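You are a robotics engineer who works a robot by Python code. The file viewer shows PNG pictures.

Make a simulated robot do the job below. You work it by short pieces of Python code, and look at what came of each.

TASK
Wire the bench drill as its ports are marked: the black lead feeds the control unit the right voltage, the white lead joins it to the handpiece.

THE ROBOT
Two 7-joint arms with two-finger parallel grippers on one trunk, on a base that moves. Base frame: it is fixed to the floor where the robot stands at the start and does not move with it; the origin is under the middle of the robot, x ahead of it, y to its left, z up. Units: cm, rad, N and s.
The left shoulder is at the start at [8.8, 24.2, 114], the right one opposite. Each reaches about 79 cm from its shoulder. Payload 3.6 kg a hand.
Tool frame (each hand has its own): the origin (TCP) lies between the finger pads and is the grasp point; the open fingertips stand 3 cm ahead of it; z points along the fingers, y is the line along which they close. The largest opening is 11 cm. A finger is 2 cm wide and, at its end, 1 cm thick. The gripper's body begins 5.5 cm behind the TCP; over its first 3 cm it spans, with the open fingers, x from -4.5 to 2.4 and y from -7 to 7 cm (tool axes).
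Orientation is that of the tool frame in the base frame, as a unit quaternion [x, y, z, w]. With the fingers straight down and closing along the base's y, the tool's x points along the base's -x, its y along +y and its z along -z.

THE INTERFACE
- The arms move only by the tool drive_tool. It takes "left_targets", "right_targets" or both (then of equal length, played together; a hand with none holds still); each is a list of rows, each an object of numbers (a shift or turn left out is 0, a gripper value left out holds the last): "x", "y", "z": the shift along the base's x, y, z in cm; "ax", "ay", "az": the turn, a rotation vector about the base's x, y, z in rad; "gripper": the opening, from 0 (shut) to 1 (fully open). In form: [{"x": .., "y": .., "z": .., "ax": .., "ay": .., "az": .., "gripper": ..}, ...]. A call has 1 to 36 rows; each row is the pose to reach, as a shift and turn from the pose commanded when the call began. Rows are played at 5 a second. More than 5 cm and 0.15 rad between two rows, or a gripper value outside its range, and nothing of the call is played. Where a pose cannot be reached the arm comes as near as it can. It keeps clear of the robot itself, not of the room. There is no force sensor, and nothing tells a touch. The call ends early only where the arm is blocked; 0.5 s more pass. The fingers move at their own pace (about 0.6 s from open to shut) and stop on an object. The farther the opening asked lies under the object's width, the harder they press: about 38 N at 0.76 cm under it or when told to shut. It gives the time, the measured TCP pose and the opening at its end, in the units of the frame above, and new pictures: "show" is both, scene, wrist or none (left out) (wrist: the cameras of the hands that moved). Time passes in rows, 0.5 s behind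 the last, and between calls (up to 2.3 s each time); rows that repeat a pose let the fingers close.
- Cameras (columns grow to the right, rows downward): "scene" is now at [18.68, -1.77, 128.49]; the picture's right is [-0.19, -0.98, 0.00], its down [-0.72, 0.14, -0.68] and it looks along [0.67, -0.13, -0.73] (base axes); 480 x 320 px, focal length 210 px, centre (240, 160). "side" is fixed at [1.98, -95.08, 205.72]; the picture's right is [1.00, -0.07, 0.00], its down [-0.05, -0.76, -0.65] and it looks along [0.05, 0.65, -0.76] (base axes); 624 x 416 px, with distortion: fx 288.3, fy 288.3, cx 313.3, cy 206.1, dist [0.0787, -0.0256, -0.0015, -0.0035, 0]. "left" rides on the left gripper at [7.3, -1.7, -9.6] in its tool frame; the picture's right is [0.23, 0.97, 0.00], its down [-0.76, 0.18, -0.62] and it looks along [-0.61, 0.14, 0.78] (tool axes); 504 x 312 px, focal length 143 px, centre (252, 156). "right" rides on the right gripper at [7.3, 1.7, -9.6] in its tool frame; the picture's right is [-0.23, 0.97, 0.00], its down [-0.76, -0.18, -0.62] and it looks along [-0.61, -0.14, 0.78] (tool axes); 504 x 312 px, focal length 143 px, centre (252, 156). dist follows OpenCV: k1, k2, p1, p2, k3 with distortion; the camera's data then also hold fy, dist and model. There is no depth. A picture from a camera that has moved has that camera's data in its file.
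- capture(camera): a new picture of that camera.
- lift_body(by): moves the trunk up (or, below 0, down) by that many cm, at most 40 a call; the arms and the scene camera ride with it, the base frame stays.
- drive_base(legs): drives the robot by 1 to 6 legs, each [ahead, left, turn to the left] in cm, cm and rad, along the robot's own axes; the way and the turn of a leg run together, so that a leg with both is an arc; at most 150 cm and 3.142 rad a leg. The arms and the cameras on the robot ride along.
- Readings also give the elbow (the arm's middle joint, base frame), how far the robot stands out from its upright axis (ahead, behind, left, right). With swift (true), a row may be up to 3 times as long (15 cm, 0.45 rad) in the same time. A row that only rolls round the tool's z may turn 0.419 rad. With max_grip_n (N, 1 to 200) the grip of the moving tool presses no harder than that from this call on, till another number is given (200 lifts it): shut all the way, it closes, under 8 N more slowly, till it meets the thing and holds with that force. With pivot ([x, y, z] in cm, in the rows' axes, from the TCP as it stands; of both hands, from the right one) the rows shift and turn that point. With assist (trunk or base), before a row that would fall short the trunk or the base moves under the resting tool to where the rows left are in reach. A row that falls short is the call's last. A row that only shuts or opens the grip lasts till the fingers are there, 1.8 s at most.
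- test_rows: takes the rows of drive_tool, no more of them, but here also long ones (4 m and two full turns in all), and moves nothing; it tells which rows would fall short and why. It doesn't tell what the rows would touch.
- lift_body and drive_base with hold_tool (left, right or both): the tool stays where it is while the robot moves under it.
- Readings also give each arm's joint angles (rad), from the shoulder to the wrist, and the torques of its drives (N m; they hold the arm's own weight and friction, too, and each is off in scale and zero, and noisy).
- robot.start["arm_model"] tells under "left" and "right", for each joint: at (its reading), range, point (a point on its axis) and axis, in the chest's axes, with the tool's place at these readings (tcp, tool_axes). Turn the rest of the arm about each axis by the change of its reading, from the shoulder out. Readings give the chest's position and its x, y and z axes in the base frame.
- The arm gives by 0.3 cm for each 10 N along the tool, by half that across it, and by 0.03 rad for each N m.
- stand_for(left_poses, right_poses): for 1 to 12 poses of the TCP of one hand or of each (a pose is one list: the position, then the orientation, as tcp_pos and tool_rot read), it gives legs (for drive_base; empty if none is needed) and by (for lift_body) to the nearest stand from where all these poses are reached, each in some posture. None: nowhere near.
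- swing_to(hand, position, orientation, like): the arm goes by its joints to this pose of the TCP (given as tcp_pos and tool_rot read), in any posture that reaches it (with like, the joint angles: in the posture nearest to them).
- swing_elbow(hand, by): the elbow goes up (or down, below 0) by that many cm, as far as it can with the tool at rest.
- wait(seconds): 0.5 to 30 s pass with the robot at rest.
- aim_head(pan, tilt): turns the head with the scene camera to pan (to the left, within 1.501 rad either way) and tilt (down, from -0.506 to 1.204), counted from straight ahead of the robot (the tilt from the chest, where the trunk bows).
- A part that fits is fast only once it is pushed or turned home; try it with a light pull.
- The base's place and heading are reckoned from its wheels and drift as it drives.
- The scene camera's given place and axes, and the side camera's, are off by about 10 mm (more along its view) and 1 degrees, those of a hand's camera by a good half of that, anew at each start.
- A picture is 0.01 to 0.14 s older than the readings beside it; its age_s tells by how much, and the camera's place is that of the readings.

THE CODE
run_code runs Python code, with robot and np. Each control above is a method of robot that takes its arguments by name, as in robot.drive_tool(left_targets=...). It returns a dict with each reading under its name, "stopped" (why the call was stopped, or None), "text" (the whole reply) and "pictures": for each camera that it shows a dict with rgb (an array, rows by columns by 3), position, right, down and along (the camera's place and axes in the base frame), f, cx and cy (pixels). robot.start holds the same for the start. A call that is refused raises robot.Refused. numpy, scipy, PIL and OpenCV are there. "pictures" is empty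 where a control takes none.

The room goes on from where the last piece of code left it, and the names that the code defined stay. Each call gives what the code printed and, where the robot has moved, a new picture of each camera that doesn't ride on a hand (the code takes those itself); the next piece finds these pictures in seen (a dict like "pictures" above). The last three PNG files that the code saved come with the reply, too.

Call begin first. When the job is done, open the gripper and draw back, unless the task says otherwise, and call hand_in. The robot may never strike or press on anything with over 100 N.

Request:
begin()

```text
The code runs in /workdir/runs/start0.
time_s: 0.0
left_tcp_pos: [34.49, 5.56, 114.88]
left_tool_rot: [0.0, 1.0, -0.001, 0.0]
left_opening: 10.97
left_joint angles: [2.536, 0.417, -1.691, 1.997, 2.859, -1.792, 2.061]
left_joint torques: [10.22, 2.67, 5.58, -4.61, -0.05, -0.02, -0.08]
left_elbow: [30.24, 34.28, 134.48]
right_tcp_pos: [45.09, -34.95, 108.85]
right_tool_rot: [0.0, 1.0, 0.001, 0.0]
right_opening: 10.98
right_joint angles: [2.019, 1.159, -1.436, 1.878, 2.714, -2.421, 1.686]
right_joint torques: [12.83, -3.12, 5.74, 0.36, -0.02, -0.18, 0.11]
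right_elbow: [23.28, -51.52, 118.17]
trunk travel left (down, up): [-25.7, 50.6]
robot x, y, heading: [-0.06, -0.08, -0.001]
stands out: [50.3, 27.0, 40.0, 58.4]
chest position: [6.91, 0.01, 114.43]
chest axes: [[0.9819, 0.0, -0.1896], [0.0, 1.0, 0.0001], [0.1896, -0.0001, 0.9819]]
head pan, tilt: [-0.195, 0.819]
at 0 s; pictures: scene, side
```

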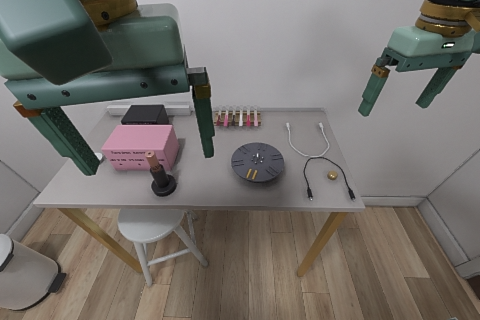

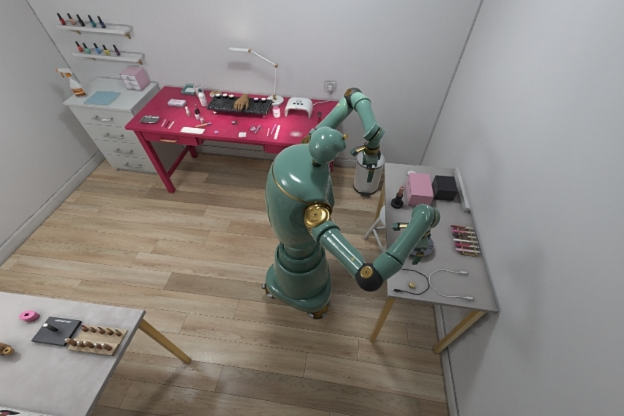

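```python
import numpy as np, cv2
from PIL import Image
print(robot.start.keys())
print(robot.start['arm_model'])
def sv(p,name,s=2,crop=None):
    im=p['rgb'] if isinstance(p,dict) else p
    im=np.asarray(im).astype(np.uint8)
    if crop: im=im[crop[1]:crop[3],crop[0]:crop[2]]
    Image.fromarray(im).resize((im.shape[1]*s,im.shape[0]*s),Image.BICUBIC).save(name)
P=robot.start['pictures']
print({k:{a:b for a,b in v.items() if a!='rgb'} for k,v in P.items()})
sv(P['scene'],'a.png',4,(60,80,380,230))
r=robot.capture(camera='left');print(r['text']);sv(r['pictures']['left'],'l.png')
r=robot.capture(camera='right');sv(r['pictures']['right'],'r.png')
```

```text
dict_keys(['stopped', 'text', 'time_s', 'left_tcp_pos', 'left_tool_rot', 'left_opening', 'left_joint angles', 'left_joint torques', 'left_elbow', 'right_tcp_pos', 'right_tool_rot', 'right_opening', 'right_joint angles', 'right_joint torques', 'right_elbow', 'trunk travel left (down, up)', 'robot x, y, heading', 'stands out', 'chest position', 'chest axes', 'head pan, tilt', 'pictures', 'arm_model'])
{'left': {'at': [2.53649, 0.41713, -1.69122, 1.99648, 2.85867, -1.79193, 2.06141], 'range': [[-1.15192, 2.96706], [-0.40143, 2.56563], [-2.56563, 2.56563], [0.03491, 2.51327], [-2.86234, 2.86234], [-2.86234, 2.86234], [-3.00197, 3.00197]], 'point': [[1.94, 17.38, 0.02], [1.94, 24.19, 0.01], [6.8, 27.98, 7.05], [19.11, 34.18, 24.25], [21.65, 25.01, 25.9], [23.29, 5.54, 24.51], [24.33, 5.54, 19.11]], 'axis': [[0.0, -1.0, 0.0001], [-0.8227, 0.0001, 0.5685], [-0.5197, -0.4052, -0.7521], [0.7891, 0.1098, -0.6044], [-0.0836, 0.9939, 0.0713], [-0.8451, 0.4073, 0.3464], [-0.1895, -0.0002, 0.9819]], 'slides': [False, False, False, False, False, False, False], 'tcp': [26.89, 5.54, 5.85], 'tool_axes': [[-0.9819, -0.0008, -0.1895], [-0.0008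, 1.0, 0.0001], [0.1895, 0.0002, -0.9819]]}, 'right': {'at': [2.01882, 1.15803, -1.43676, 1.87728, 2.71451, -2.42147, 1.68599], 'range': [[-1.15192, 2.96706], [-0.40143, 2.56563], [-2.56563, 2.56563], [0.03491, 2.51327], [-2.86234, 2.86234], [-2.86234, 2.86234], [-3.00197, 3.00197]], 'point': [[1.94, -17.35, 0.02], [1.93, -24.16, 0.02], [5.32, -32.73, 1.65], [15.43, -51.58, 6.95], [22.77, -47.73, 11.92], [34.83, -34.9, 20.49], [35.88, -34.9, 15.09]], 'axis': [[0.0, -1.0, 0.0001], [0.4337, -0.0001, -0.9011], [0.3614, -0.916, 0.1741], [-0.54, -0.0535, 0.8399], [0.6157, 0.6553, 0.4376], [0.9394, 0.0997, -0.328], [0.1897, -0.001, -0.9818]], 'slides': [False, False, False, False, False, False, False], 'tcp': [38.44, -34.92, 1.83], 'tool_axes': [[-0.9818, -0.0007, -0.1897], [-0.0005, 1.0, -0.0011], [0.1897, -0.001, -0.9818]]}}
{'scene': {'position': array([ 18.68,  -1.77, 128.49]), 'right': array([-0.1939, -0.981 ,  0.    ]), 'down': array([-0.7165,  0.1416, -0.683 ]), 'along': array([ 0.6701, -0.1324, -0.7304]), 'f': 210.4, 'cx': 240.0, 'cy': 160.0, 'age_s': 0.036}, 'right': {'position': array([ 37.66, -33.33, 118.29]), 'right': array([ 2.255e-01,  9.742e-01, -8.000e-04]), 'down': array([ 0.7619, -0.1759,  0.6233]), 'along': array([ 0.6071, -0.1411, -0.782 ]), 'f': 143.0, 'cx': 252.0, 'cy': 156.0, 'age_s': 0.044}, 'left': {'position': array([ 27.2 ,   3.96, 124.53]), 'right': array([-2.287e-01,  9.735e-01, -7.000e-04]), 'down': array([0.761 , 0.1792, 0.6236]), 'along': array([ 0.6072,  0.1421, -0.7818]), 'f': 143.0, 'cx': 252.0, 'cy': 156.0, 'age_s': 0.039}, 'side': {'position': array([  1.98, -95.08, 205.72]), 'right': array([ 0.9974, -0.0719,  0.    ]), 'down': array([-0.0544, -0.7555, -0.6529]), 'along': array([ 0.0469,  0.6513, -0.7574]), 'f': 288.3, 'cx': 313.3, 'cy': 206.1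, 'fy': 288.3, 'dist': array([ 0.0787, -0.0256, -0.0015, -0.0035,  0.    ]), 'model': 'radial', 'age_s': 0.056}}
taken
at 0 s; pictures: a.png, l.png, r.png
```

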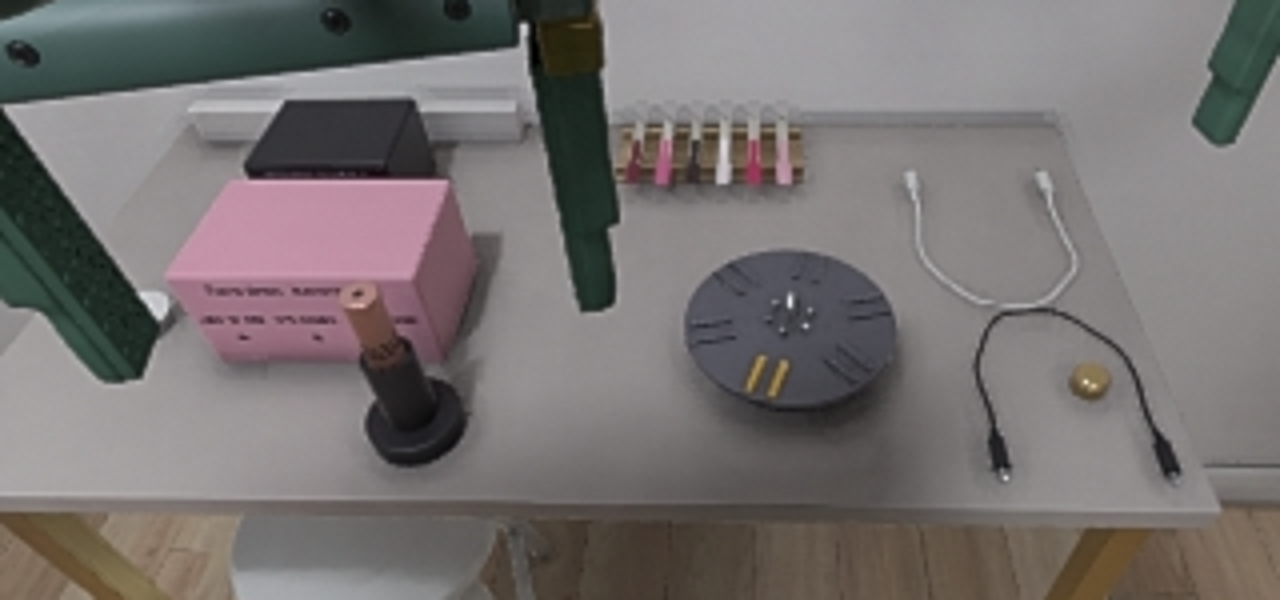

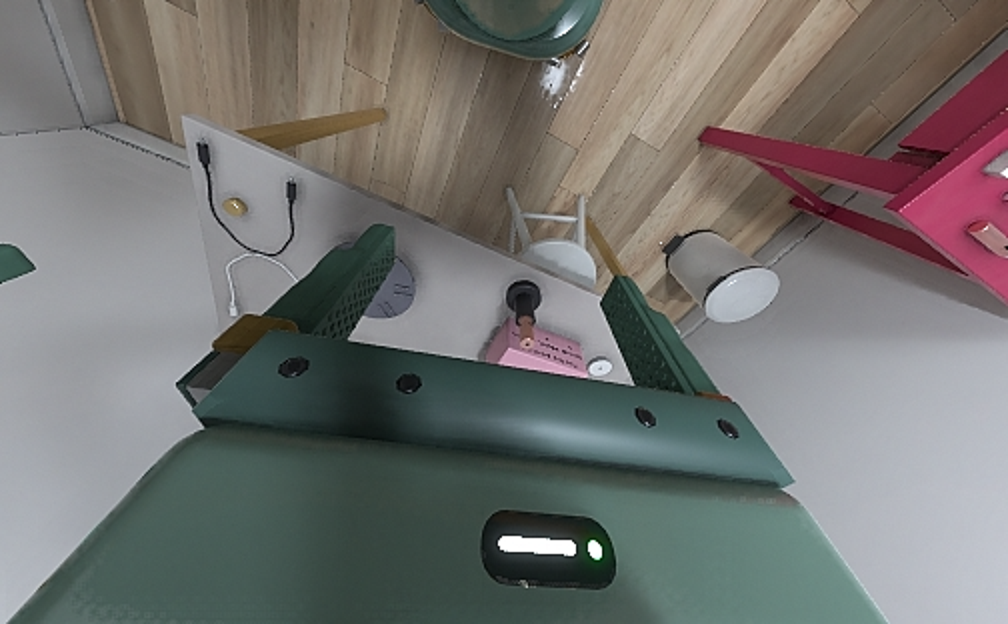

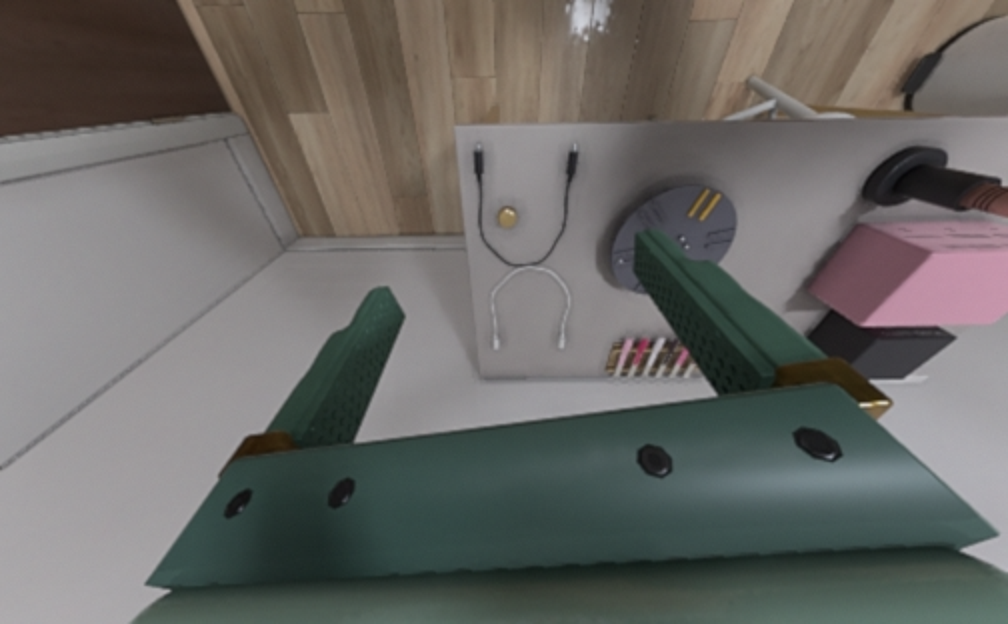

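```python
from scipy.spatial.transform import Rotation as Rot
def ray(c,u,v):
    if 'dist' in c and c.get('dist') is not None:
        K=np.array([[c['f'],0,c['cx']],[0,c.get('fy',c['f']),c['cy']],[0,0,1]])
        x,y=cv2.undistortPoints(np.array([[[u,v]]],float),K,np.array(c['dist'],float))[0,0]
    else:
        x,y=(u-c['cx'])/c['f'],(v-c['cy'])/c['f']
    d=np.array(c['along'])+x*np.array(c['right'])+y*np.array(c['down'])
    return np.array(c['position'],float),d/np.linalg.norm(d)
def tri(obs):
    A=np.zeros((3,3));b=np.zeros(3);rs=[]
    for c,u,v in obs:
        o,d=ray(c,u,v);M=np.eye(3)-np.outer(d,d);A+=M;b+=M@o;rs.append((o,M))
    p=np.linalg.solve(A,b)
    return p.round(2),[round(float(np.linalg.norm(M@(p-o))),2) for o,M in rs]
def onz(c,u,v,z):
    o,d=ray(c,u,v);return (o+d*(z-o[2])/d[2]).round(2)
def proj(c,p):
    q=np.array(p,float)-c['position'];z=q@c['along']
    return np.array([c['cx']+c['f']*(q@c['right'])/z,c['cy']+c['f']*(q@c['down'])/z])
L0=robot.capture(camera='left')['pictures']['left'];R0=robot.capture(camera='right')['pictures']['right'];S0=P['scene']
s=lambda u,v:(S0,60+u/4,80+v/4)
print('gold',tri([s(1090,380),(R0,507/2,217/2),(L0,235/2,206/2)]))
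print('corner',tri([s(1218,510),(R0,456/2,126/2),(L0,183/2,116/2)]))
print('bp1',tri([s(999,455),(R0,572/2,163/2),(L0,292/2,192/2)]))
print('bp2',tri([s(1167,455),(R0,479/2,163/2),(L0,204/2,154/2)]))
print('wp1',tri([s(911,183),(R0,562/2,342/2)]))
print('wp2',tri([s(1044,183),(R0,496/2,342/2),(L0,234/2,310/2)]))
print('hp top',tri([s(358,293),(L0,528/2,343/2)]))
print('hp base',tri([s(415,420),(L0,523/2,295/2),(R0,905/2,175/2)]))
print('pink',tri([s(413,278),(L0,504/2,346/2)]))
```

```text
gold (array([ 52.57, -36.33,  77.77]), [1.26, 0.29, 1.14])
corner (array([ 40.74, -39.81,  77.15]), [1.25, 0.54, 1.26])
bp1 (array([ 47.71, -26.66,  77.86]), [1.19, 0.4, 1.14])
bp2 (array([ 45.07, -38.19,  77.93]), [1.3, 0.46, 1.25])
wp1 (array([ 76.69, -31.3 ,  80.12]), [0.01, 0.01])
wp2 (array([ 76.8 , -44.23,  77.3 ]), [1.23, 0.24, 1.02])
hp top (array([58.04, 13.91, 92.16]), [1.16, 1.16])
hp base (array([57.76, 13.73, 79.44]), [1.12, 1.12, 0.05])
pink (array([68.67, 12.99, 83.09]), [0.74, 0.74])
at 0 s; pictures: none, as the robot has not moved
```

```python
ST={}
def upd(r):
    for k,v in r.items():
        if k not in('pictures','text'): ST[k]=v
    return r
upd(robot.start)
def pose(h): return np.array(ST[h+'_tcp_pos'],float),Rot.from_quat(ST[h+'_tool_rot'])
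def mkrows(p0,R0,way,g=None,step=4.0,astep=0.12):
    rows=[];pa,Ra=p0,R0
    for p,R in way:
        p=np.array(p,float) if p is not None else pa; R=R if R is not None else Ra
        rv=(R*Ra.inv()).as_rotvec()
        n=max(1,int(np.ceil(max(np.linalg.norm(p-pa)/step,np.linalg.norm(rv)/astep))))
        for i in range(1,n+1):
            t=i/n;pp=pa+(p-pa)*t;RR=Rot.from_rotvec(rv*t)*Ra
            d=pp-p0;a=(RR*R0.inv()).as_rotvec()
            row=dict(x=float(d[0]),y=float(d[1]),z=float(d[2]),ax=float(a[0]),ay=float(a[1]),az=float(a[2]))
            if g is not None: row['gripper']=float(g)
            rows.append(row)
        pa,Ra=p,R
    return rows
def stat(h):
    p,R=pose(h);print(h,'tcp',p,'rot',np.round(R.as_quat(),3),'open',ST[h+'_opening'],'elb',ST[h+'_elbow'],'q',ST[h+'_joint angles'])
def go(h,p=None,R=None,g=None,step=4.0,astep=0.12,show=None,quiet=False,**kw):
    p0,R0=pose(h)
    rows=mkrows(p0,R0,[(p,R)],g,step,astep)
    if len(rows)>36:
        p=p0 if p is None else np.array(p,float); R=R0 if R is None else R
        r=go(h,(p0+p)/2,Rot.from_rotvec((R*R0.inv()).as_rotvec()/2)*R0,g,step,astep,quiet=True,**kw)
        if r['stopped']: return r
        return go(h,p,R,g,step,astep,show,quiet,**kw)
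    a={h+'_targets':rows}
    if show: a['show']=show
    r=upd(robot.drive_tool(**a,**kw))
    if r['stopped']: print('STOPPED',r['stopped'])
    if not quiet: stat(h)
    return r
def test(h,way):
    p0,R0=pose(h);rows=mkrows(p0,R0,way,step=10,astep=0.3)
    r=robot.test_rows(**{h+'_targets':rows});print(r['text']);return r
def cap(c): 
    r=robot.capture(camera=c);return r['pictures'][c]
print(onz(R0,456/2,126/2,77),onz(R0,1000/2,116/2,77),onz(R0,480/2,378/2,77))
print(onz(*s(1218,510),77),onz(*s(0,497),77),onz(*s(1060,120),77))
r=go('left',[36,36,115])
print(r['text'])
r=upd(robot.aim_head(pan=0.1,tilt=0.6));S1=r['pictures']['scene'];sv(S1,'a.png',3)
```

```text
[ 40.22 -39.95  77.  ] [53.9 23.6 77. ] [ 87.1  -50.38  77.  ]
[ 41.59 -41.4   77.  ] [59.05 41.63 77.  ] [ 87.75 -52.74  77.  ]
left tcp [ 34.63   9.29 114.92] rot [ 0.     1.    -0.001 -0.001] open 10.97 elb [30.61, 38.19, 131.89] q [2.456, 0.546, -1.614, 2.065, 2.864, -1.918, 2.126]
time_s: 1.0
left_tcp_pos: [34.63, 9.29, 114.92]
left_tool_rot: [0.0, 1.0, -0.001, -0.001]
left_opening: 10.97
left_joint angles: [2.456, 0.546, -1.614, 2.065, 2.864, -1.918, 2.126]
left_joint torques: [10.86, 1.04, 5.55, -4.48, 0.0, -0.05, -0.1]
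left_elbow: [30.61, 38.19, 131.89]
left hand out of reach, approached as far as the arm can: row 2 (row 2: joint 5 at its end (1 is at the shoulder); short by 3.9 cm and 0.0 rad)
right_tcp_pos: [45.1, -34.91, 108.85]
right_tool_rot: [0.0, 1.0, 0.0, -0.001]
right_opening: 10.98
right_joint angles: [2.018, 1.159, -1.436, 1.876, 2.714, -2.421, 1.686]
right_joint torques: [12.7, -2.94, 6.14, -0.1, -0.01, -0.17, 0.1]
right_elbow: [23.28, -51.52, 118.17]
left joints allow a turn about the tool's z of: [5.236, -0.873]
trunk travel left (down, up): [-25.7, 50.6]
robot x, y, heading: [-0.06, -0.08, -0.001]
stands out: [50.3, 27.0, 43.9, 58.4]
chest position: [6.91, 0.06, 114.44]
chest axes: [[0.9819, -0.0001, -0.1896], [0.0, 1.0, -0.0003], [0.1896, 0.0003, 0.9819]]
head pan, tilt: [-0.195, 0.819]
at 2 s; pictures: scene, side, a.png
```

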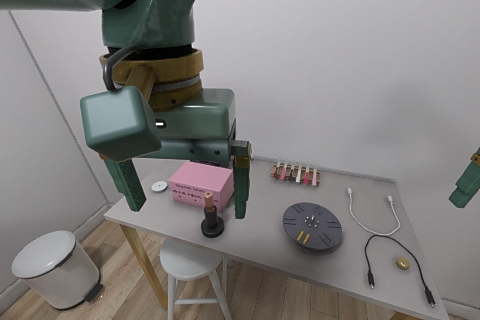

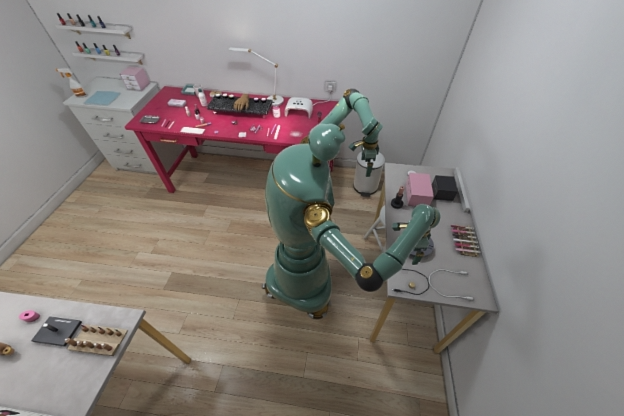

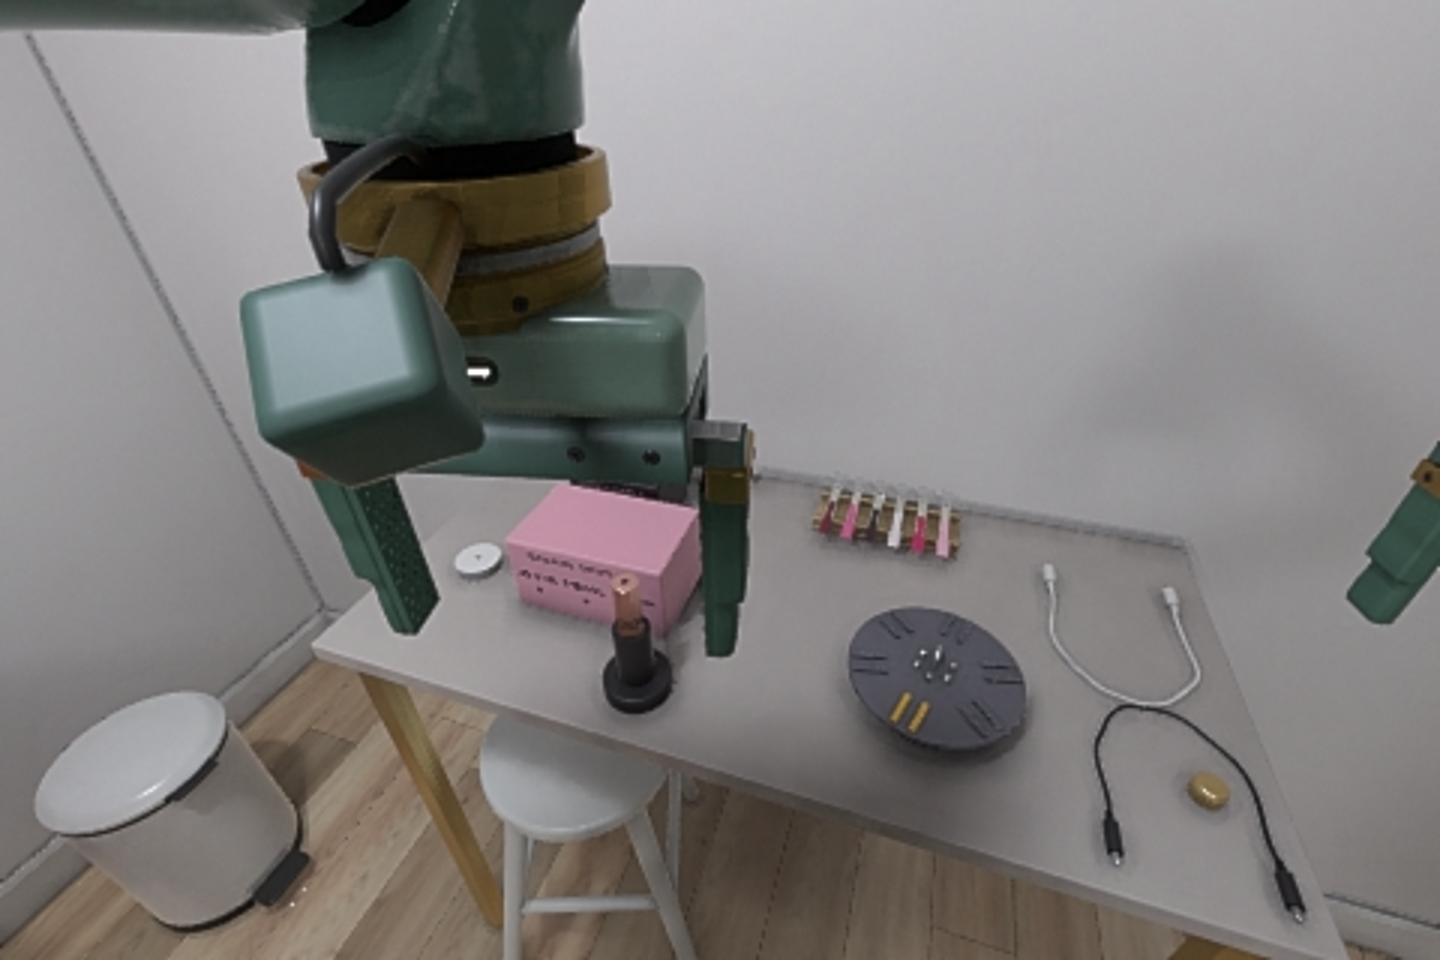

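```python
from scipy.optimize import least_squares
AM=robot.start['arm_model']
def chest(): return np.array(ST['chest position'],float),np.array(ST['chest axes'],float).T
def fk(h,q,ch=None,full=False):
    m=AM[h];R=np.eye(3);t=np.zeros(3);pts=[]
    for i in range(7):
        a=np.array(m['axis'][i]);a=a/np.linalg.norm(a);p=np.array(m['point'][i])
        pts.append(R@p+t)
        Ri=cv2.Rodrigues(a*(q[i]-m['at'][i]))[0]
        t=R@(p-Ri@p)+t;R=R@Ri
    p=R@np.array(m['tcp'])+t;Rt=R@np.array(m['tool_axes']).T
    cp,cR=ch if ch is not None else chest()
    if full: return cR@p+cp,cR@Rt,np.array([cR@x+cp for x in pts])
    return cR@p+cp,cR@Rt
for h in('left','right'):
    p,R,pts=fk(h,ST[h+'_joint angles'],full=True);print(p,Rot.from_matrix(R).as_quat(),pts.round(1))
def ik(h,p,R,q0,ch=None,w=0.02):
    lim=np.array(AM[h]['range']);Rm=R.as_matrix();q0=np.clip(q0,lim[:,0]+.03,lim[:,1]-.03)
    def f(q):
        pp,RR=fk(h,q,ch)
        return np.r_[(pp-p)*0.1,cv2.Rodrigues(RR@Rm.T)[0].ravel()*2,w*(q-q0)]
    s=least_squares(f,q0,bounds=(lim[:,0]+.02,lim[:,1]-.02),max_nfev=60)
    e=f(s.x);return s.x,np.linalg.norm(e[:3])*10,np.linalg.norm(e[3:6])/2
def iks(h,p,R,n=12,ch=None,seed=0):
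    rg=np.random.default_rng(seed);lim=np.array(AM[h]['range']);out=[]
    for i in range(n):
        q0=lim.mean(1)+(rg.random(7)-.5)*(lim[:,1]-lim[:,0])*.7
        q,e,a=ik(h,p,R,q0,ch,0.01)
        if e<.2 and a<.01:
            mg=np.min(np.minimum(q-lim[:,0],lim[:,1]-q));out.append((mg,q,fk(h,q,ch,True)[2][3]))
    out.sort(key=lambda x:-x[0]);return out
for uv in[(497,920),(690,800)]: print(onz(S1,uv[0]/3,uv[1]/3,0))
print('stool',[onz(S1,u/3,v/3,46) for u,v in[(480,760),(560,838),(660,790)]])
print('stool legs',onz(S0,150,285,0),onz(S0,205,265,0),onz(S0,298,274,0))
print('table L corner',onz(S1,313/3,647/3,77))
print('base',[onz(L0,u/2,v/2,15) for u,v in[(430,10),(500,50),(560,58),(600,10)]])
```

```text
[ 34.62228896   9.43330807 115.07623082] [-0.00111066  0.99999096 -0.00164157  0.00376233] [[  8.8  17.4 114.1]
 [  8.8  24.2 114.1]
 [ 14.9  29.1 119.2]
 [ 30.4  38.1 132.1]
 [ 33.2  29.  133.9]
 [ 34.5   9.5 134.1]
 [ 34.5   9.5 128.6]]
[ 45.00566862 -34.94876    108.94511261] [8.80888130e-04 9.99999596e-01 8.79772787e-05 1.54746276e-04] [[  8.8 -17.3 114.1]
 [  8.8 -24.1 114.1]
 [ 12.4 -32.7 115. ]
 [ 23.3 -51.6 118.3]
 [ 31.5 -47.7 121.8]
 [ 45.  -35.  128. ]
 [ 45.  -34.9 122.5]]
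[65.08 46.3   0.  ]
[90.58 14.54  0.  ]
stool [array([68.44, 40.7 , 46.  ]), array([59.  , 25.86, 46.  ]), array([66.65, 14.1 , 46.  ])]
stool legs [55.7  40.23  0.  ] [60.04 10.4   0.  ] [ 45.35 -39.85   0.  ]
table L corner [61.51 49.63 77.  ]
base [array([ 16.77, -18.78,  15.  ]), array([20.18,  1.07, 15.  ]), array([17.9 , 18.19, 15.  ]), array([ 6.43, 25.22, 15.  ])]
at 2 s; pictures: none, as the robot has not moved
```

```python
r=upd(robot.drive_base(legs=[[0,0,-0.215],[8,18,0]]));print(r['text'])
TH=-0.215
RT=Rot.from_rotvec([0,0,TH])
def W(u,v,z): return RT.apply([u,v,z])
def T(p): return RT.inv().apply(p).round(2)
def tool(zdir,xdir):
    z=np.array(zdir,float);z/=np.linalg.norm(z);x=np.array(xdir,float);x-=z*(x@z);x/=np.linalg.norm(x)
    return RT*Rot.from_matrix(np.c_[x,np.cross(z,x),z])
np.set_printoptions(precision=2,suppress=True,linewidth=160)
for nm,p,R in [('camback',W(50,45,105),tool([0,0,-1],[-1,0,0])),('camfwd',W(50,45,105),tool([0,0,-1],[1,0,0])),('cam right',W(50,45,105),tool([0,0,-1],[0,-1,0])),('cam left',W(50,45,105),tool([0,0,-1],[0,1,0]))]:
    print(nm)
    for o in iks('left',p,R,8)[:4]: print(round(o[0],2),o[1],T(o[2]))
```

```text
time_s: 5.0
left_tcp_pos: [47.56, 17.42, 114.75]
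left_tool_rot: [0.108, 0.994, -0.001, 0.003]
left_opening: 10.97
left_joint angles: [2.457, 0.55, -1.611, 2.072, 2.857, -1.915, 2.128]
left_joint torques: [10.66, 1.61, 5.88, -4.33, -0.06, -0.01, -0.09]
left_elbow: [49.8, 46.15, 131.98]
right_tcp_pos: [48.06, -28.26, 108.75]
right_tool_rot: [0.109, 0.994, -0.001, -0.002]
right_opening: 10.98
right_joint angles: [2.018, 1.159, -1.436, 1.876, 2.714, -2.421, 1.686]
right_joint torques: [13.27, -2.92, 5.73, -0.22, 0.03, -0.19, 0.13]
right_elbow: [23.28, -39.58, 118.07]
trunk travel left (down, up): [-25.7, 50.6]
robot x, y, heading: [12.08, 15.63, -0.221]
stands out: [50.3, 30.7, 44.0, 58.4]
chest position: [18.57, 14.19, 114.38]
chest axes: [[0.9585, -0.2129, -0.1897], [0.2168, 0.9762, -0.0004], [0.1853, -0.0407, 0.9818]]
head pan, tilt: [0.101, 0.599]
camback
0.17 [ 2.04  1.09 -1.55  2.12 -2.06  2.15 -2.83] [ 33.57  68.25 118.76]
0.02 [ 1.47  0.97 -0.86  2.12 -2.74  2.84  2.98] [ 36.29  66.5  110.31]
camfwd
0.39 [ 1.73  1.06 -1.18  2.12 -2.31  2.42  0.17] [ 34.9   67.8  114.53]
0.29 [-0.33  2.28  0.63  2.12 -1.49  1.49  0.43] [ 30.04  64.56 131.54]
0.02 [-0.15  2.55  0.31  2.12 -1.13  1.17  0.33] [ 28.65  58.75 137.88]
0.02 [-0.15  2.55  0.31  2.12 -1.13  1.17  0.33] [ 28.65  58.75 137.88]
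cam right
0.39 [ 1.93  1.08 -1.42  2.12 -2.14  2.23 -1.3 ] [ 34.01  68.19 117.33]
0.16 [-0.22  2.41  0.45  2.12 -1.31  1.32 -1.17] [ 29.24  61.93 134.97]
0.02 [-0.15  2.55  0.31  2.12  2.66 -1.17  2.55] [ 28.64  58.75 137.88]
0.02 [-0.15  2.55  0.31  2.12 -1.13  1.17 -1.24] [ 28.64  58.75 137.88]
cam left
0.3 [ 1.61  1.03 -1.04  2.12 -2.45  2.56  1.64] [ 35.47  67.37 112.77]
0.27 [-0.31  2.3   0.59  2.12 -1.46  1.46  2.  ] [ 29.89  64.16 132.15]
0.02 [ 2.83  0.84 -2.55  2.12 -1.46  1.46  2.  ] [ 29.89  64.16 132.12]
at 5 s; pictures: scene, side
```

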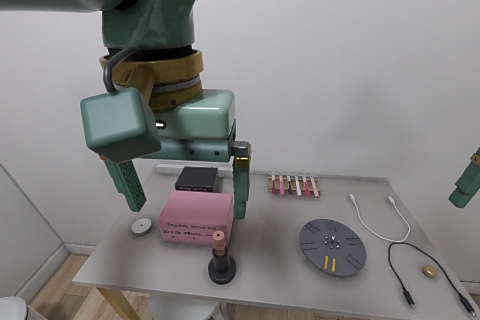

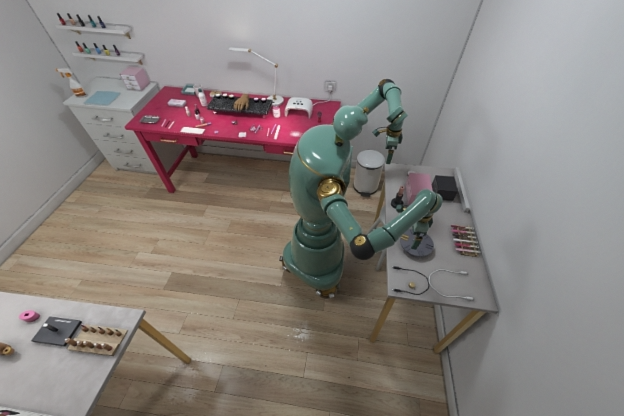

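```python
def tl(tilt,yaw=0,cam=1):
    # fingers tilt forward by tilt (deg) toward heading yaw (table frame); cam=1: camera on the upper/far side
    t=np.radians(tilt);y=np.radians(yaw);f=np.array([np.cos(y),np.sin(y),0])
    return tool(f*np.sin(t)+np.array([0,0,-np.cos(t)]),cam*(f*np.cos(t)+np.array([0,0,np.sin(t)])))
print(T(pose('left')[0]),T(pose('right')[0]))
for nm,p,R in [('fwd50 hi',W(50,45,105),tl(50)),('fwd50 lo',W(52,42,88),tl(50)),('fwd45 port',W(58,42,81),tl(45)),('back20',W(58,42,81),tl(20,0,-1)),('psu',W(78,40,81),tl(0)),('psu back',W(78,40,81),tl(0,0,-1)),('psu back20',W(78,40,81),tl(20,0,-1))]:
    print(nm)
    for o in iks('left',p,R,8)[:4]: print(round(o[0],2),o[1],T(o[2]))
sv(seen['scene'],'a.png',6,(120,150,270,300))
```

```text
[ 42.75  27.17 114.75] [ 52.98 -17.36 108.75]
fwd50 hi
fwd50 lo
0.02 [ 0.53  1.05 -0.86  2.49  2.75  1.64  0.72] [24.78 67.86 98.06]
0.02 [ 0.02  0.24 -0.1   2.49  0.56 -1.73 -2.36] [14.91 49.   83.56]
0.02 [ 0.53  1.05 -0.87  2.49  0.59 -1.64 -1.43] [24.84 67.92 98.18]
0.02 [ 1.15  1.16 -1.55  2.49  0.58 -1.6  -1.13] [ 29.66  69.36 105.29]
fwd45 port
0.36 [ 1.15  1.02 -1.58  2.15  0.56 -1.35 -1.26] [ 32.71  66.92 103.16]
0.36 [ 0.13  0.08 -0.05  2.15  0.47 -1.55 -2.59] [18.17 44.45 82.8 ]
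0.02 [ 0.33  0.7  -0.55  2.15  2.84  1.48  0.38] [23.11 60.83 89.7 ]
back20
0.38 [ 1.83  0.85 -2.18  1.99 -2.48  1.11 -2.03] [ 39.68  63.74 113.88]
0.19 [ 1.36  0.95 -1.59  1.99 -2.67  1.43 -2.37] [ 36.18  65.52 105.94]
0.09 [ 2.03  0.71 -2.47  1.99  1.22 -0.9   1.8 ] [ 41.71  60.9  118.48]
0.02 [-1.01  2.55  0.51  1.99  1.17 -0.75  1.89] [ 42.93  58.26 121.22]
psu
psu back
psu back20
0.34 [ 1.75  0.32 -2.23  0.91  2.01 -0.88  0.85] [ 47.46  49.49 111.9 ]
0.23 [ 1.66  0.37 -1.98  0.91 -1.86  1.01 -2.78] [ 46.91  50.7  109.75]
0.17 [ 1.56  0.4  -1.74  0.91 -2.09  1.14 -2.83] [ 46.32  51.32 107.54]
0.03 [ 1.38  0.39 -1.31  0.91 -2.48  1.34 -2.97] [ 45.2   51.14 103.57]
at 5 s; pictures: a.png
```

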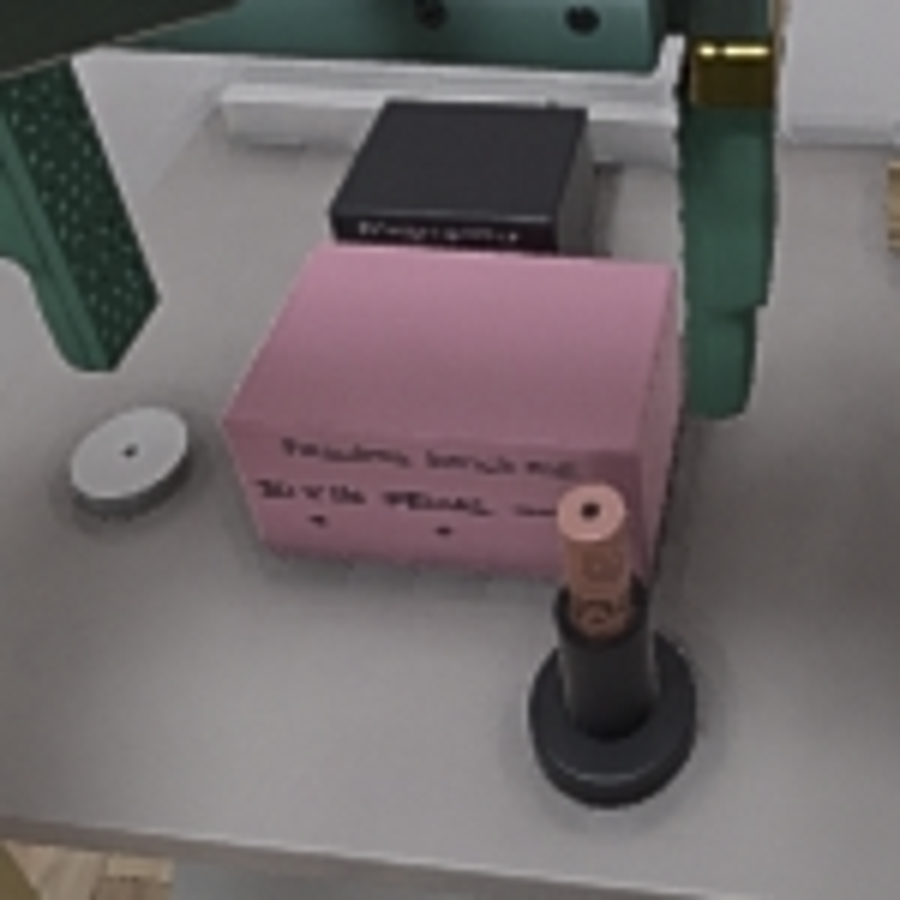

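```python
S2=seen['scene']
s2=lambda u,v:(S2,120+u/6,150+v/6)
s1=lambda u,v:(S1,u/3,v/3)
def TT(o): p,e=tri(o);return T(p),e
print('pink FL top',TT([s2(225,420),s1(507,541),s(167,277)]))
print('pink FR top',TT([s2(637,448),s1(662,575),s(413,278)]))
print('pink BL top',TT([s2(318,247),s1(561,486),s(232,181)]))
print('pink BR top',TT([s2(670,265),s(447,181)]))
print('blk FL top',TT([s2(330,212),s(245,165)]))
print('blk FR top',TT([s2(553,218),s(388,170)]))
print('blk BR top',TT([s2(587,110),s(413,100)]))
print('hp top',TT([s2(590,511),s(358,293),s1(624,581)]))
print('port1',TT([s2(318,520),s(243,337),s1(540,590)]))
print('port2',TT([s2(443,531),s(318,338),s1(586,602)]))
print('disc',TT([s2(130,451),s1(479,557)]))
test('left',[(W(48,30,108),tl(25,0,-1)),(W(54,40,96),tl(30,0,-1))])
```

```text
pink FL top (array([64.1 , 45.27, 84.21]), [0.13, 0.29, 0.32])
pink FR top (array([63.72, 26.11, 84.93]), [0.21, 0.24, 0.38])
pink BL top (array([75.77, 45.12, 84.22]), [0.07, 0.2, 0.23])
pink BR top (array([74.94, 26.1 , 85.18]), [0.28, 0.28])
blk FL top (array([80.31, 46.48, 82.44]), [0.2, 0.2])
blk FR top (array([81.71, 34.03, 81.42]), [0.54, 0.54])
blk BR top (array([89.33, 33.2 , 83.84]), [0.35, 0.35])
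hp top (array([56.75, 26.56, 90.17]), [0.1, 0.31, 0.32])
port1 (array([63.51, 41.75, 78.13]), [0.11, 0.33, 0.32])
port2 (array([63.35, 35.57, 78.31]), [0.15, 0.33, 0.32])
disc (array([66.98, 52.89, 77.65]), [0.06, 0.06])
every row is in reach
at 5 s; pictures: scene, side
```

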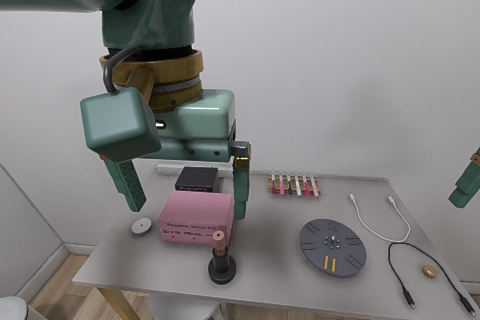

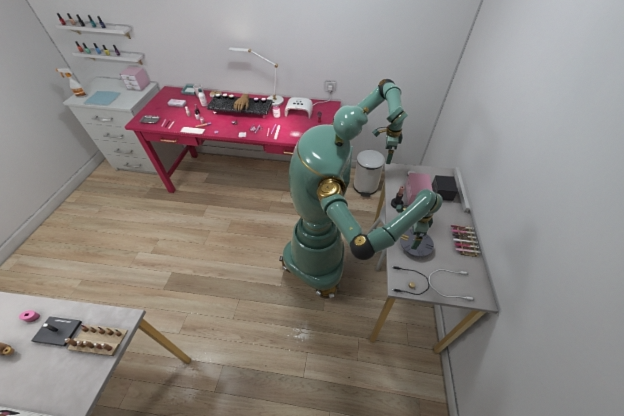

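```python
go('left',W(48,30,108),tl(25,0,-1));go('left',W(54,40,96),tl(30,0,-1))
L1=cap('left');sv(np.rot90(L1['rgb'],2),'a.png',3)
```

```text
left tcp [ 53.24  19.06 108.33] rot [ 0.11  0.97 -0.02  0.22] open 10.97 elb [51.03, 49.05, 127.65] q [2.321, 0.668, -1.67, 2.365, 2.183, -1.796, 2.251]
left tcp [61.46 27.5  95.93] rot [ 0.1   0.96 -0.03  0.26] open 10.97 elb [48.64, 58.17, 115.74] q [1.892, 1.033, -1.782, 2.382, 1.511, -1.627, 1.923]
at 8 s; pictures: scene, side, a.png
```

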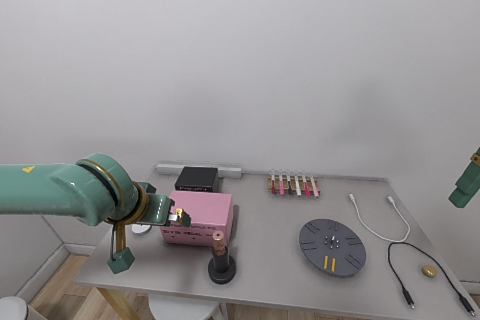

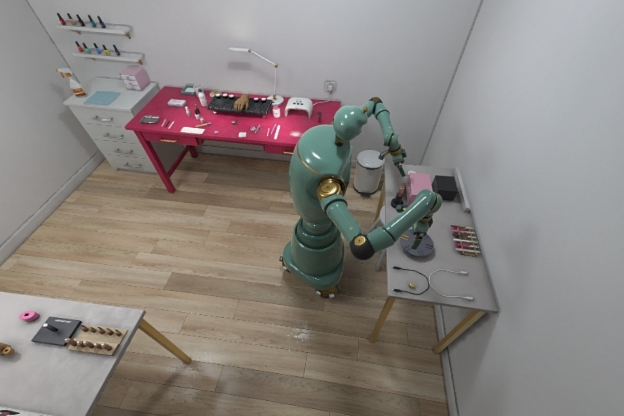

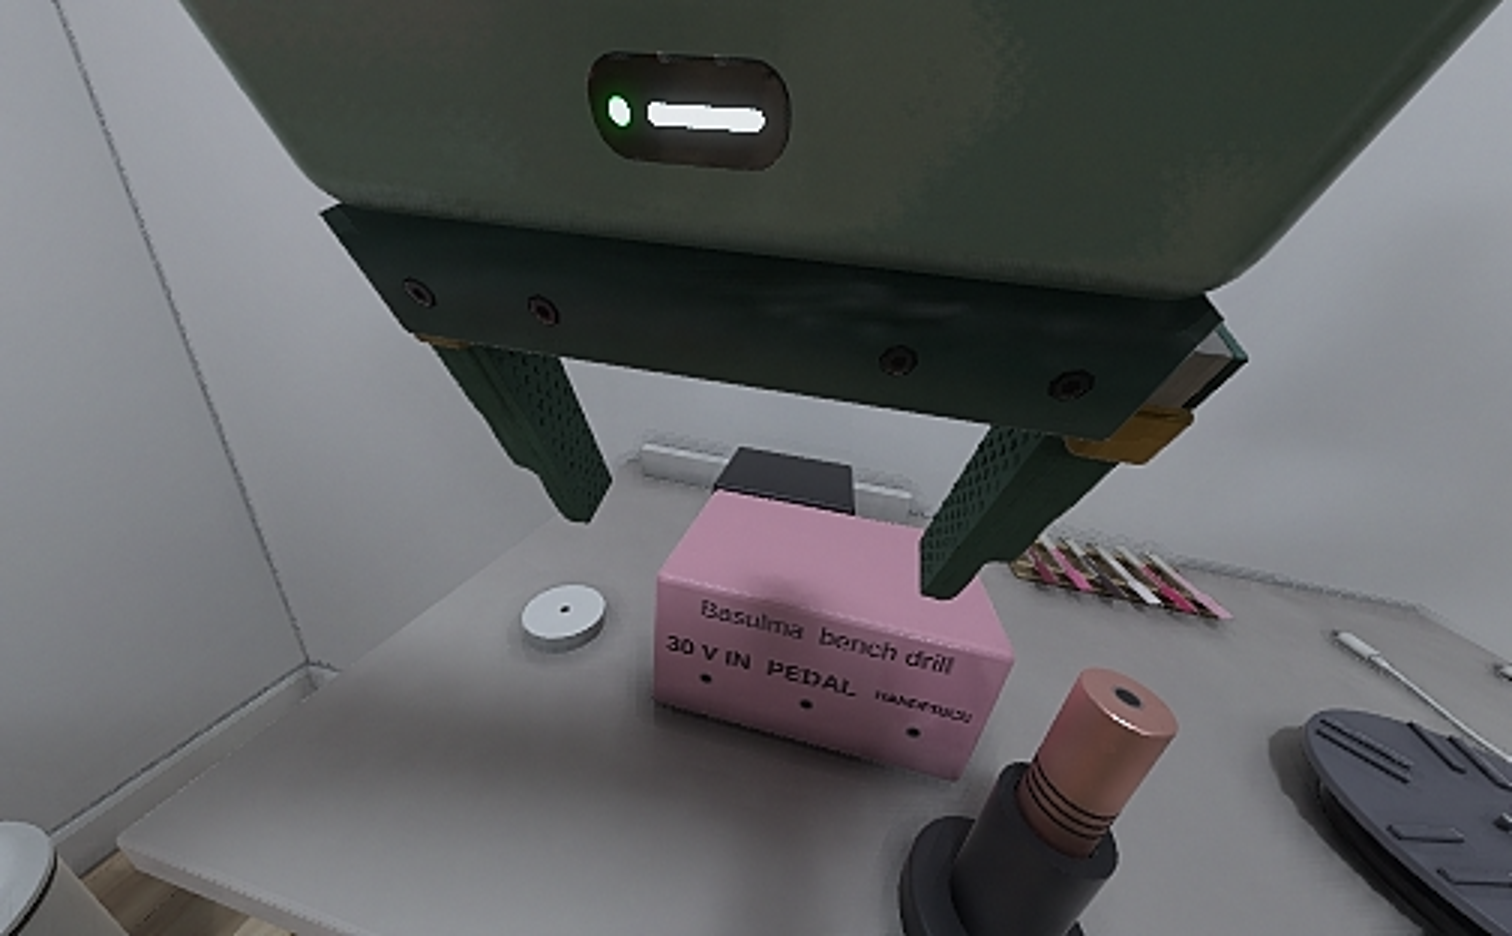

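```python
go('left',W(72,40,100),tl(25,0,-1));L2=cap('left');sv(np.rot90(L2['rgb'],2),'a.png',3)
test('left',[(W(83,40,95),tl(25,0,-1))])
print(T(L2['position']))
```

```text
left tcp [78.73 23.58 99.82] rot [ 0.11  0.97 -0.03  0.21] open 10.97 elb [54.61, 49.07, 116.74] q [1.876, 0.7, -1.644, 1.55, 1.773, -1.536, 1.346]
every row is in reach
[ 61.4   38.25 105.41]
at 10 s; pictures: scene, side, a.png
```

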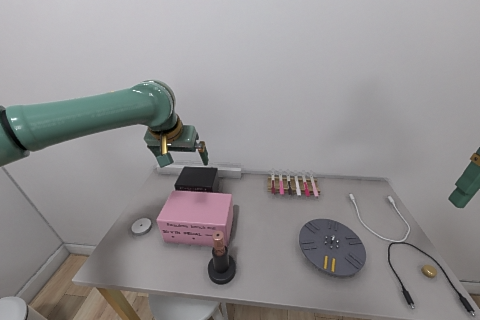

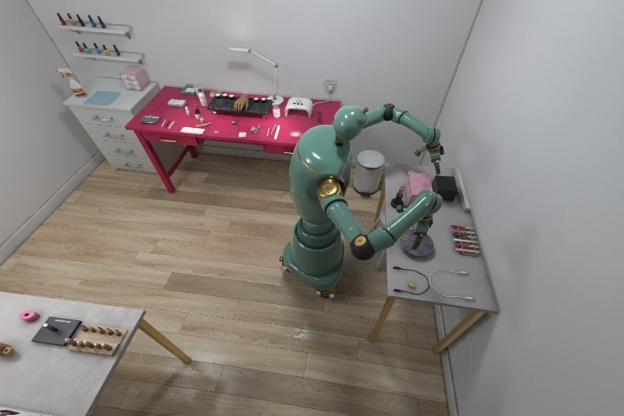

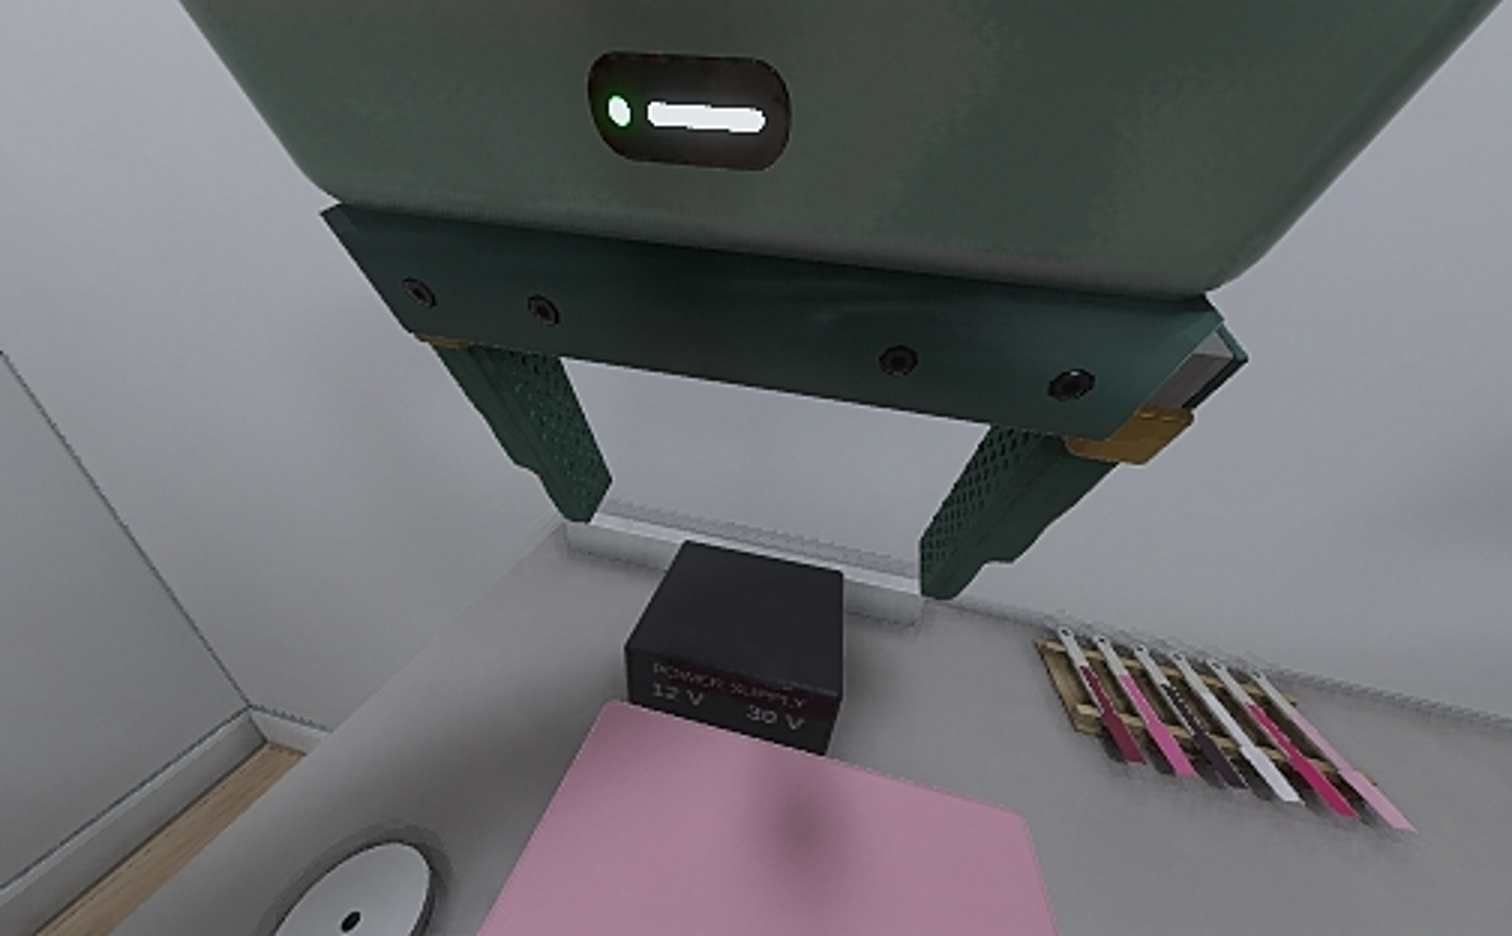

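```python
go('left',W(83,40,94),tl(25,0,-1));L3=cap('left')
def sv2(c,name,s=3,crop=None,gam=1.0,rot=True):
    im=np.asarray(c['rgb']).astype(float)/255
    if rot: im=np.rot90(im,2)
    im=(im**gam*255).astype(np.uint8);sv(im,name,s,crop)
sv2(L3,'a.png',3,gam=0.6)
print(T(L3['position']))
```

```text
left tcp [89.8  21.6  94.01] rot [ 0.11  0.97 -0.03  0.22] open 10.97 elb [56.91, 37.9, 112.37] q [1.705, 0.323, -1.539, 0.726, 1.721, -1.344, 0.826]
[72.6  38.69 99.68]
at 11 s; pictures: scene, side, a.png
```

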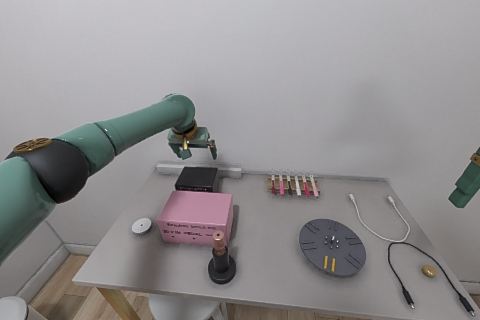

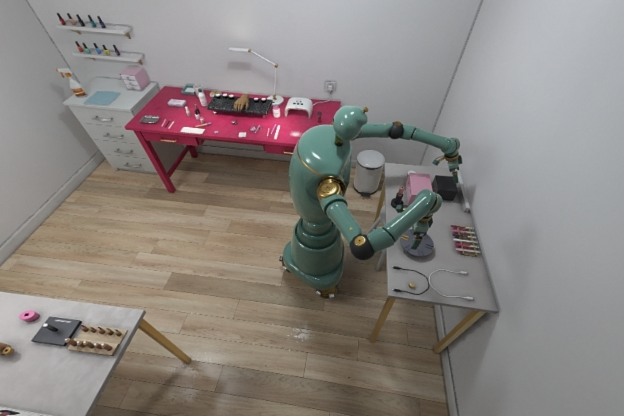

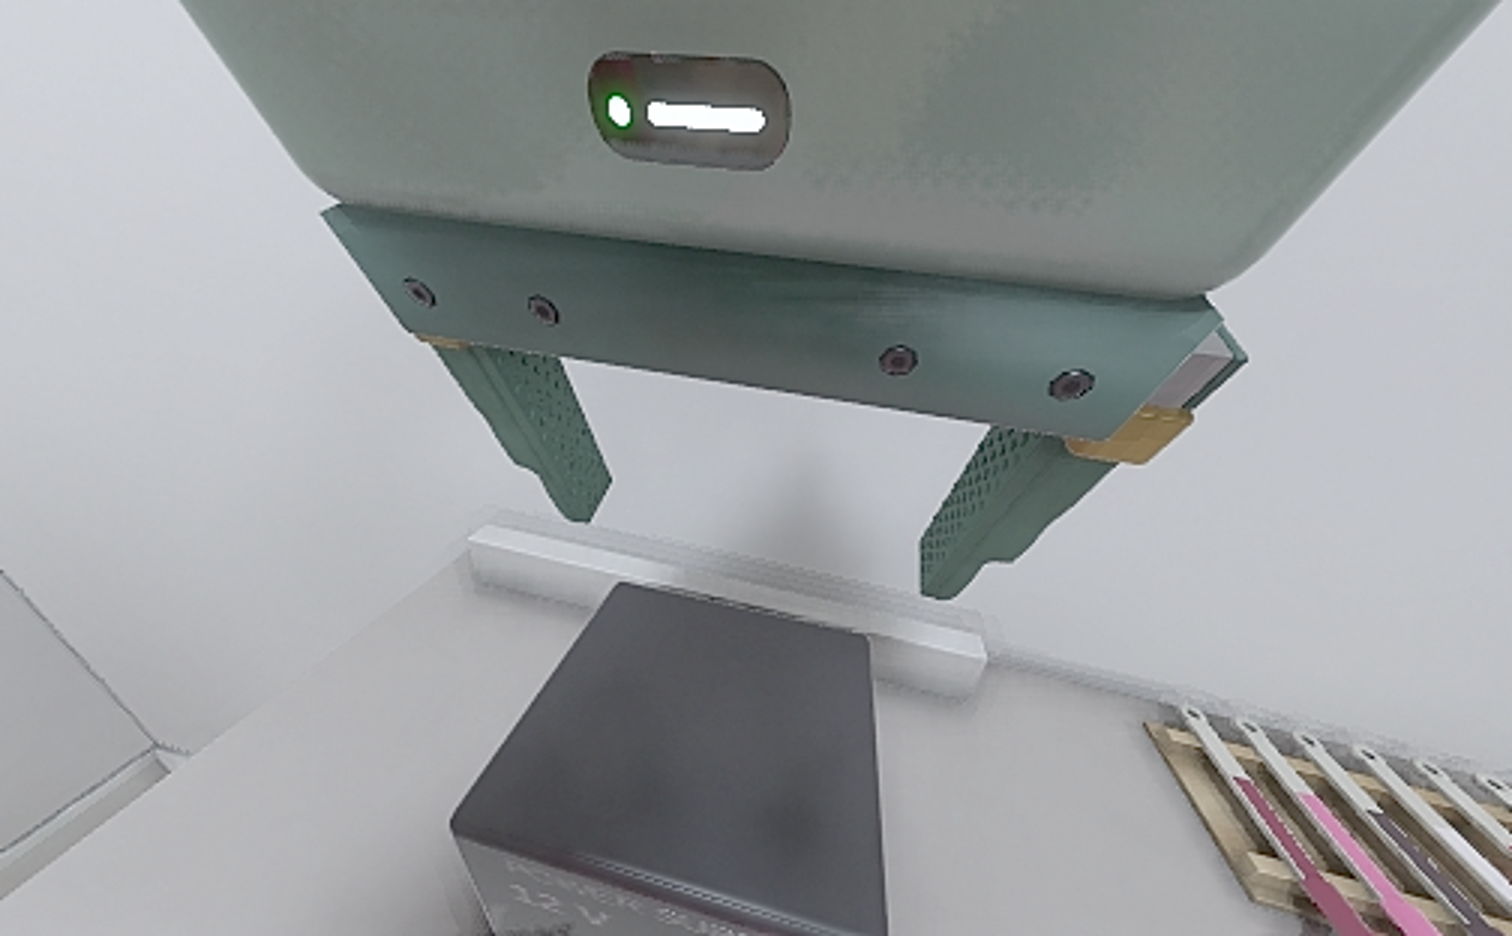

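```python
def o3(c,u,v,s=3): return (c,504-u/s,312-v/s)   # from rotated, scaled picture (continuous coords)
print('psu FL',TT([o3(L2,625,647),o3(L3,451,824)]))
print('psu BL',TT([o3(L2,686,541),o3(L3,620,582),o3(L1,738,447)]))
print('psu BR',TT([o3(L2,844,573),o3(L3,869,636),o3(L1,853,465)]))
print('psu FR',TT([o3(L2,842,696),o3(L1,855,503)]))
print('pink BL',TT([o3(L2,611,700),o3(L1,717,491)]))
go('left',W(78,40,94),tl(8,0,-1));L4=cap('left');sv2(L4,'a.png',3,gam=0.6);print(T(L4['position']))
```

```text
psu FL (array([77.44, 47.32, 83.91]), [0.07, 0.07])
psu BL (array([88.11, 47.65, 83.96]), [0.13, 0.16, 0.29])
psu BR (array([87.73, 34.97, 84.46]), [0.09, 0.05, 0.05])
psu FR (array([76.98, 34.95, 85.01]), [0.07, 0.07])
pink BL (array([73.4 , 46.07, 85.39]), [0.09, 0.09])
left tcp [84.67 22.23 94.02] rot [ 0.11  0.99 -0.    0.07] open 10.97 elb [56.95, 37.15, 113.0] q [1.723, 0.309, -1.508, 0.721, 1.981, -1.74, 0.953]
[ 69.48  38.1  102.52]
at 12 s; pictures: scene, side, a.png
```

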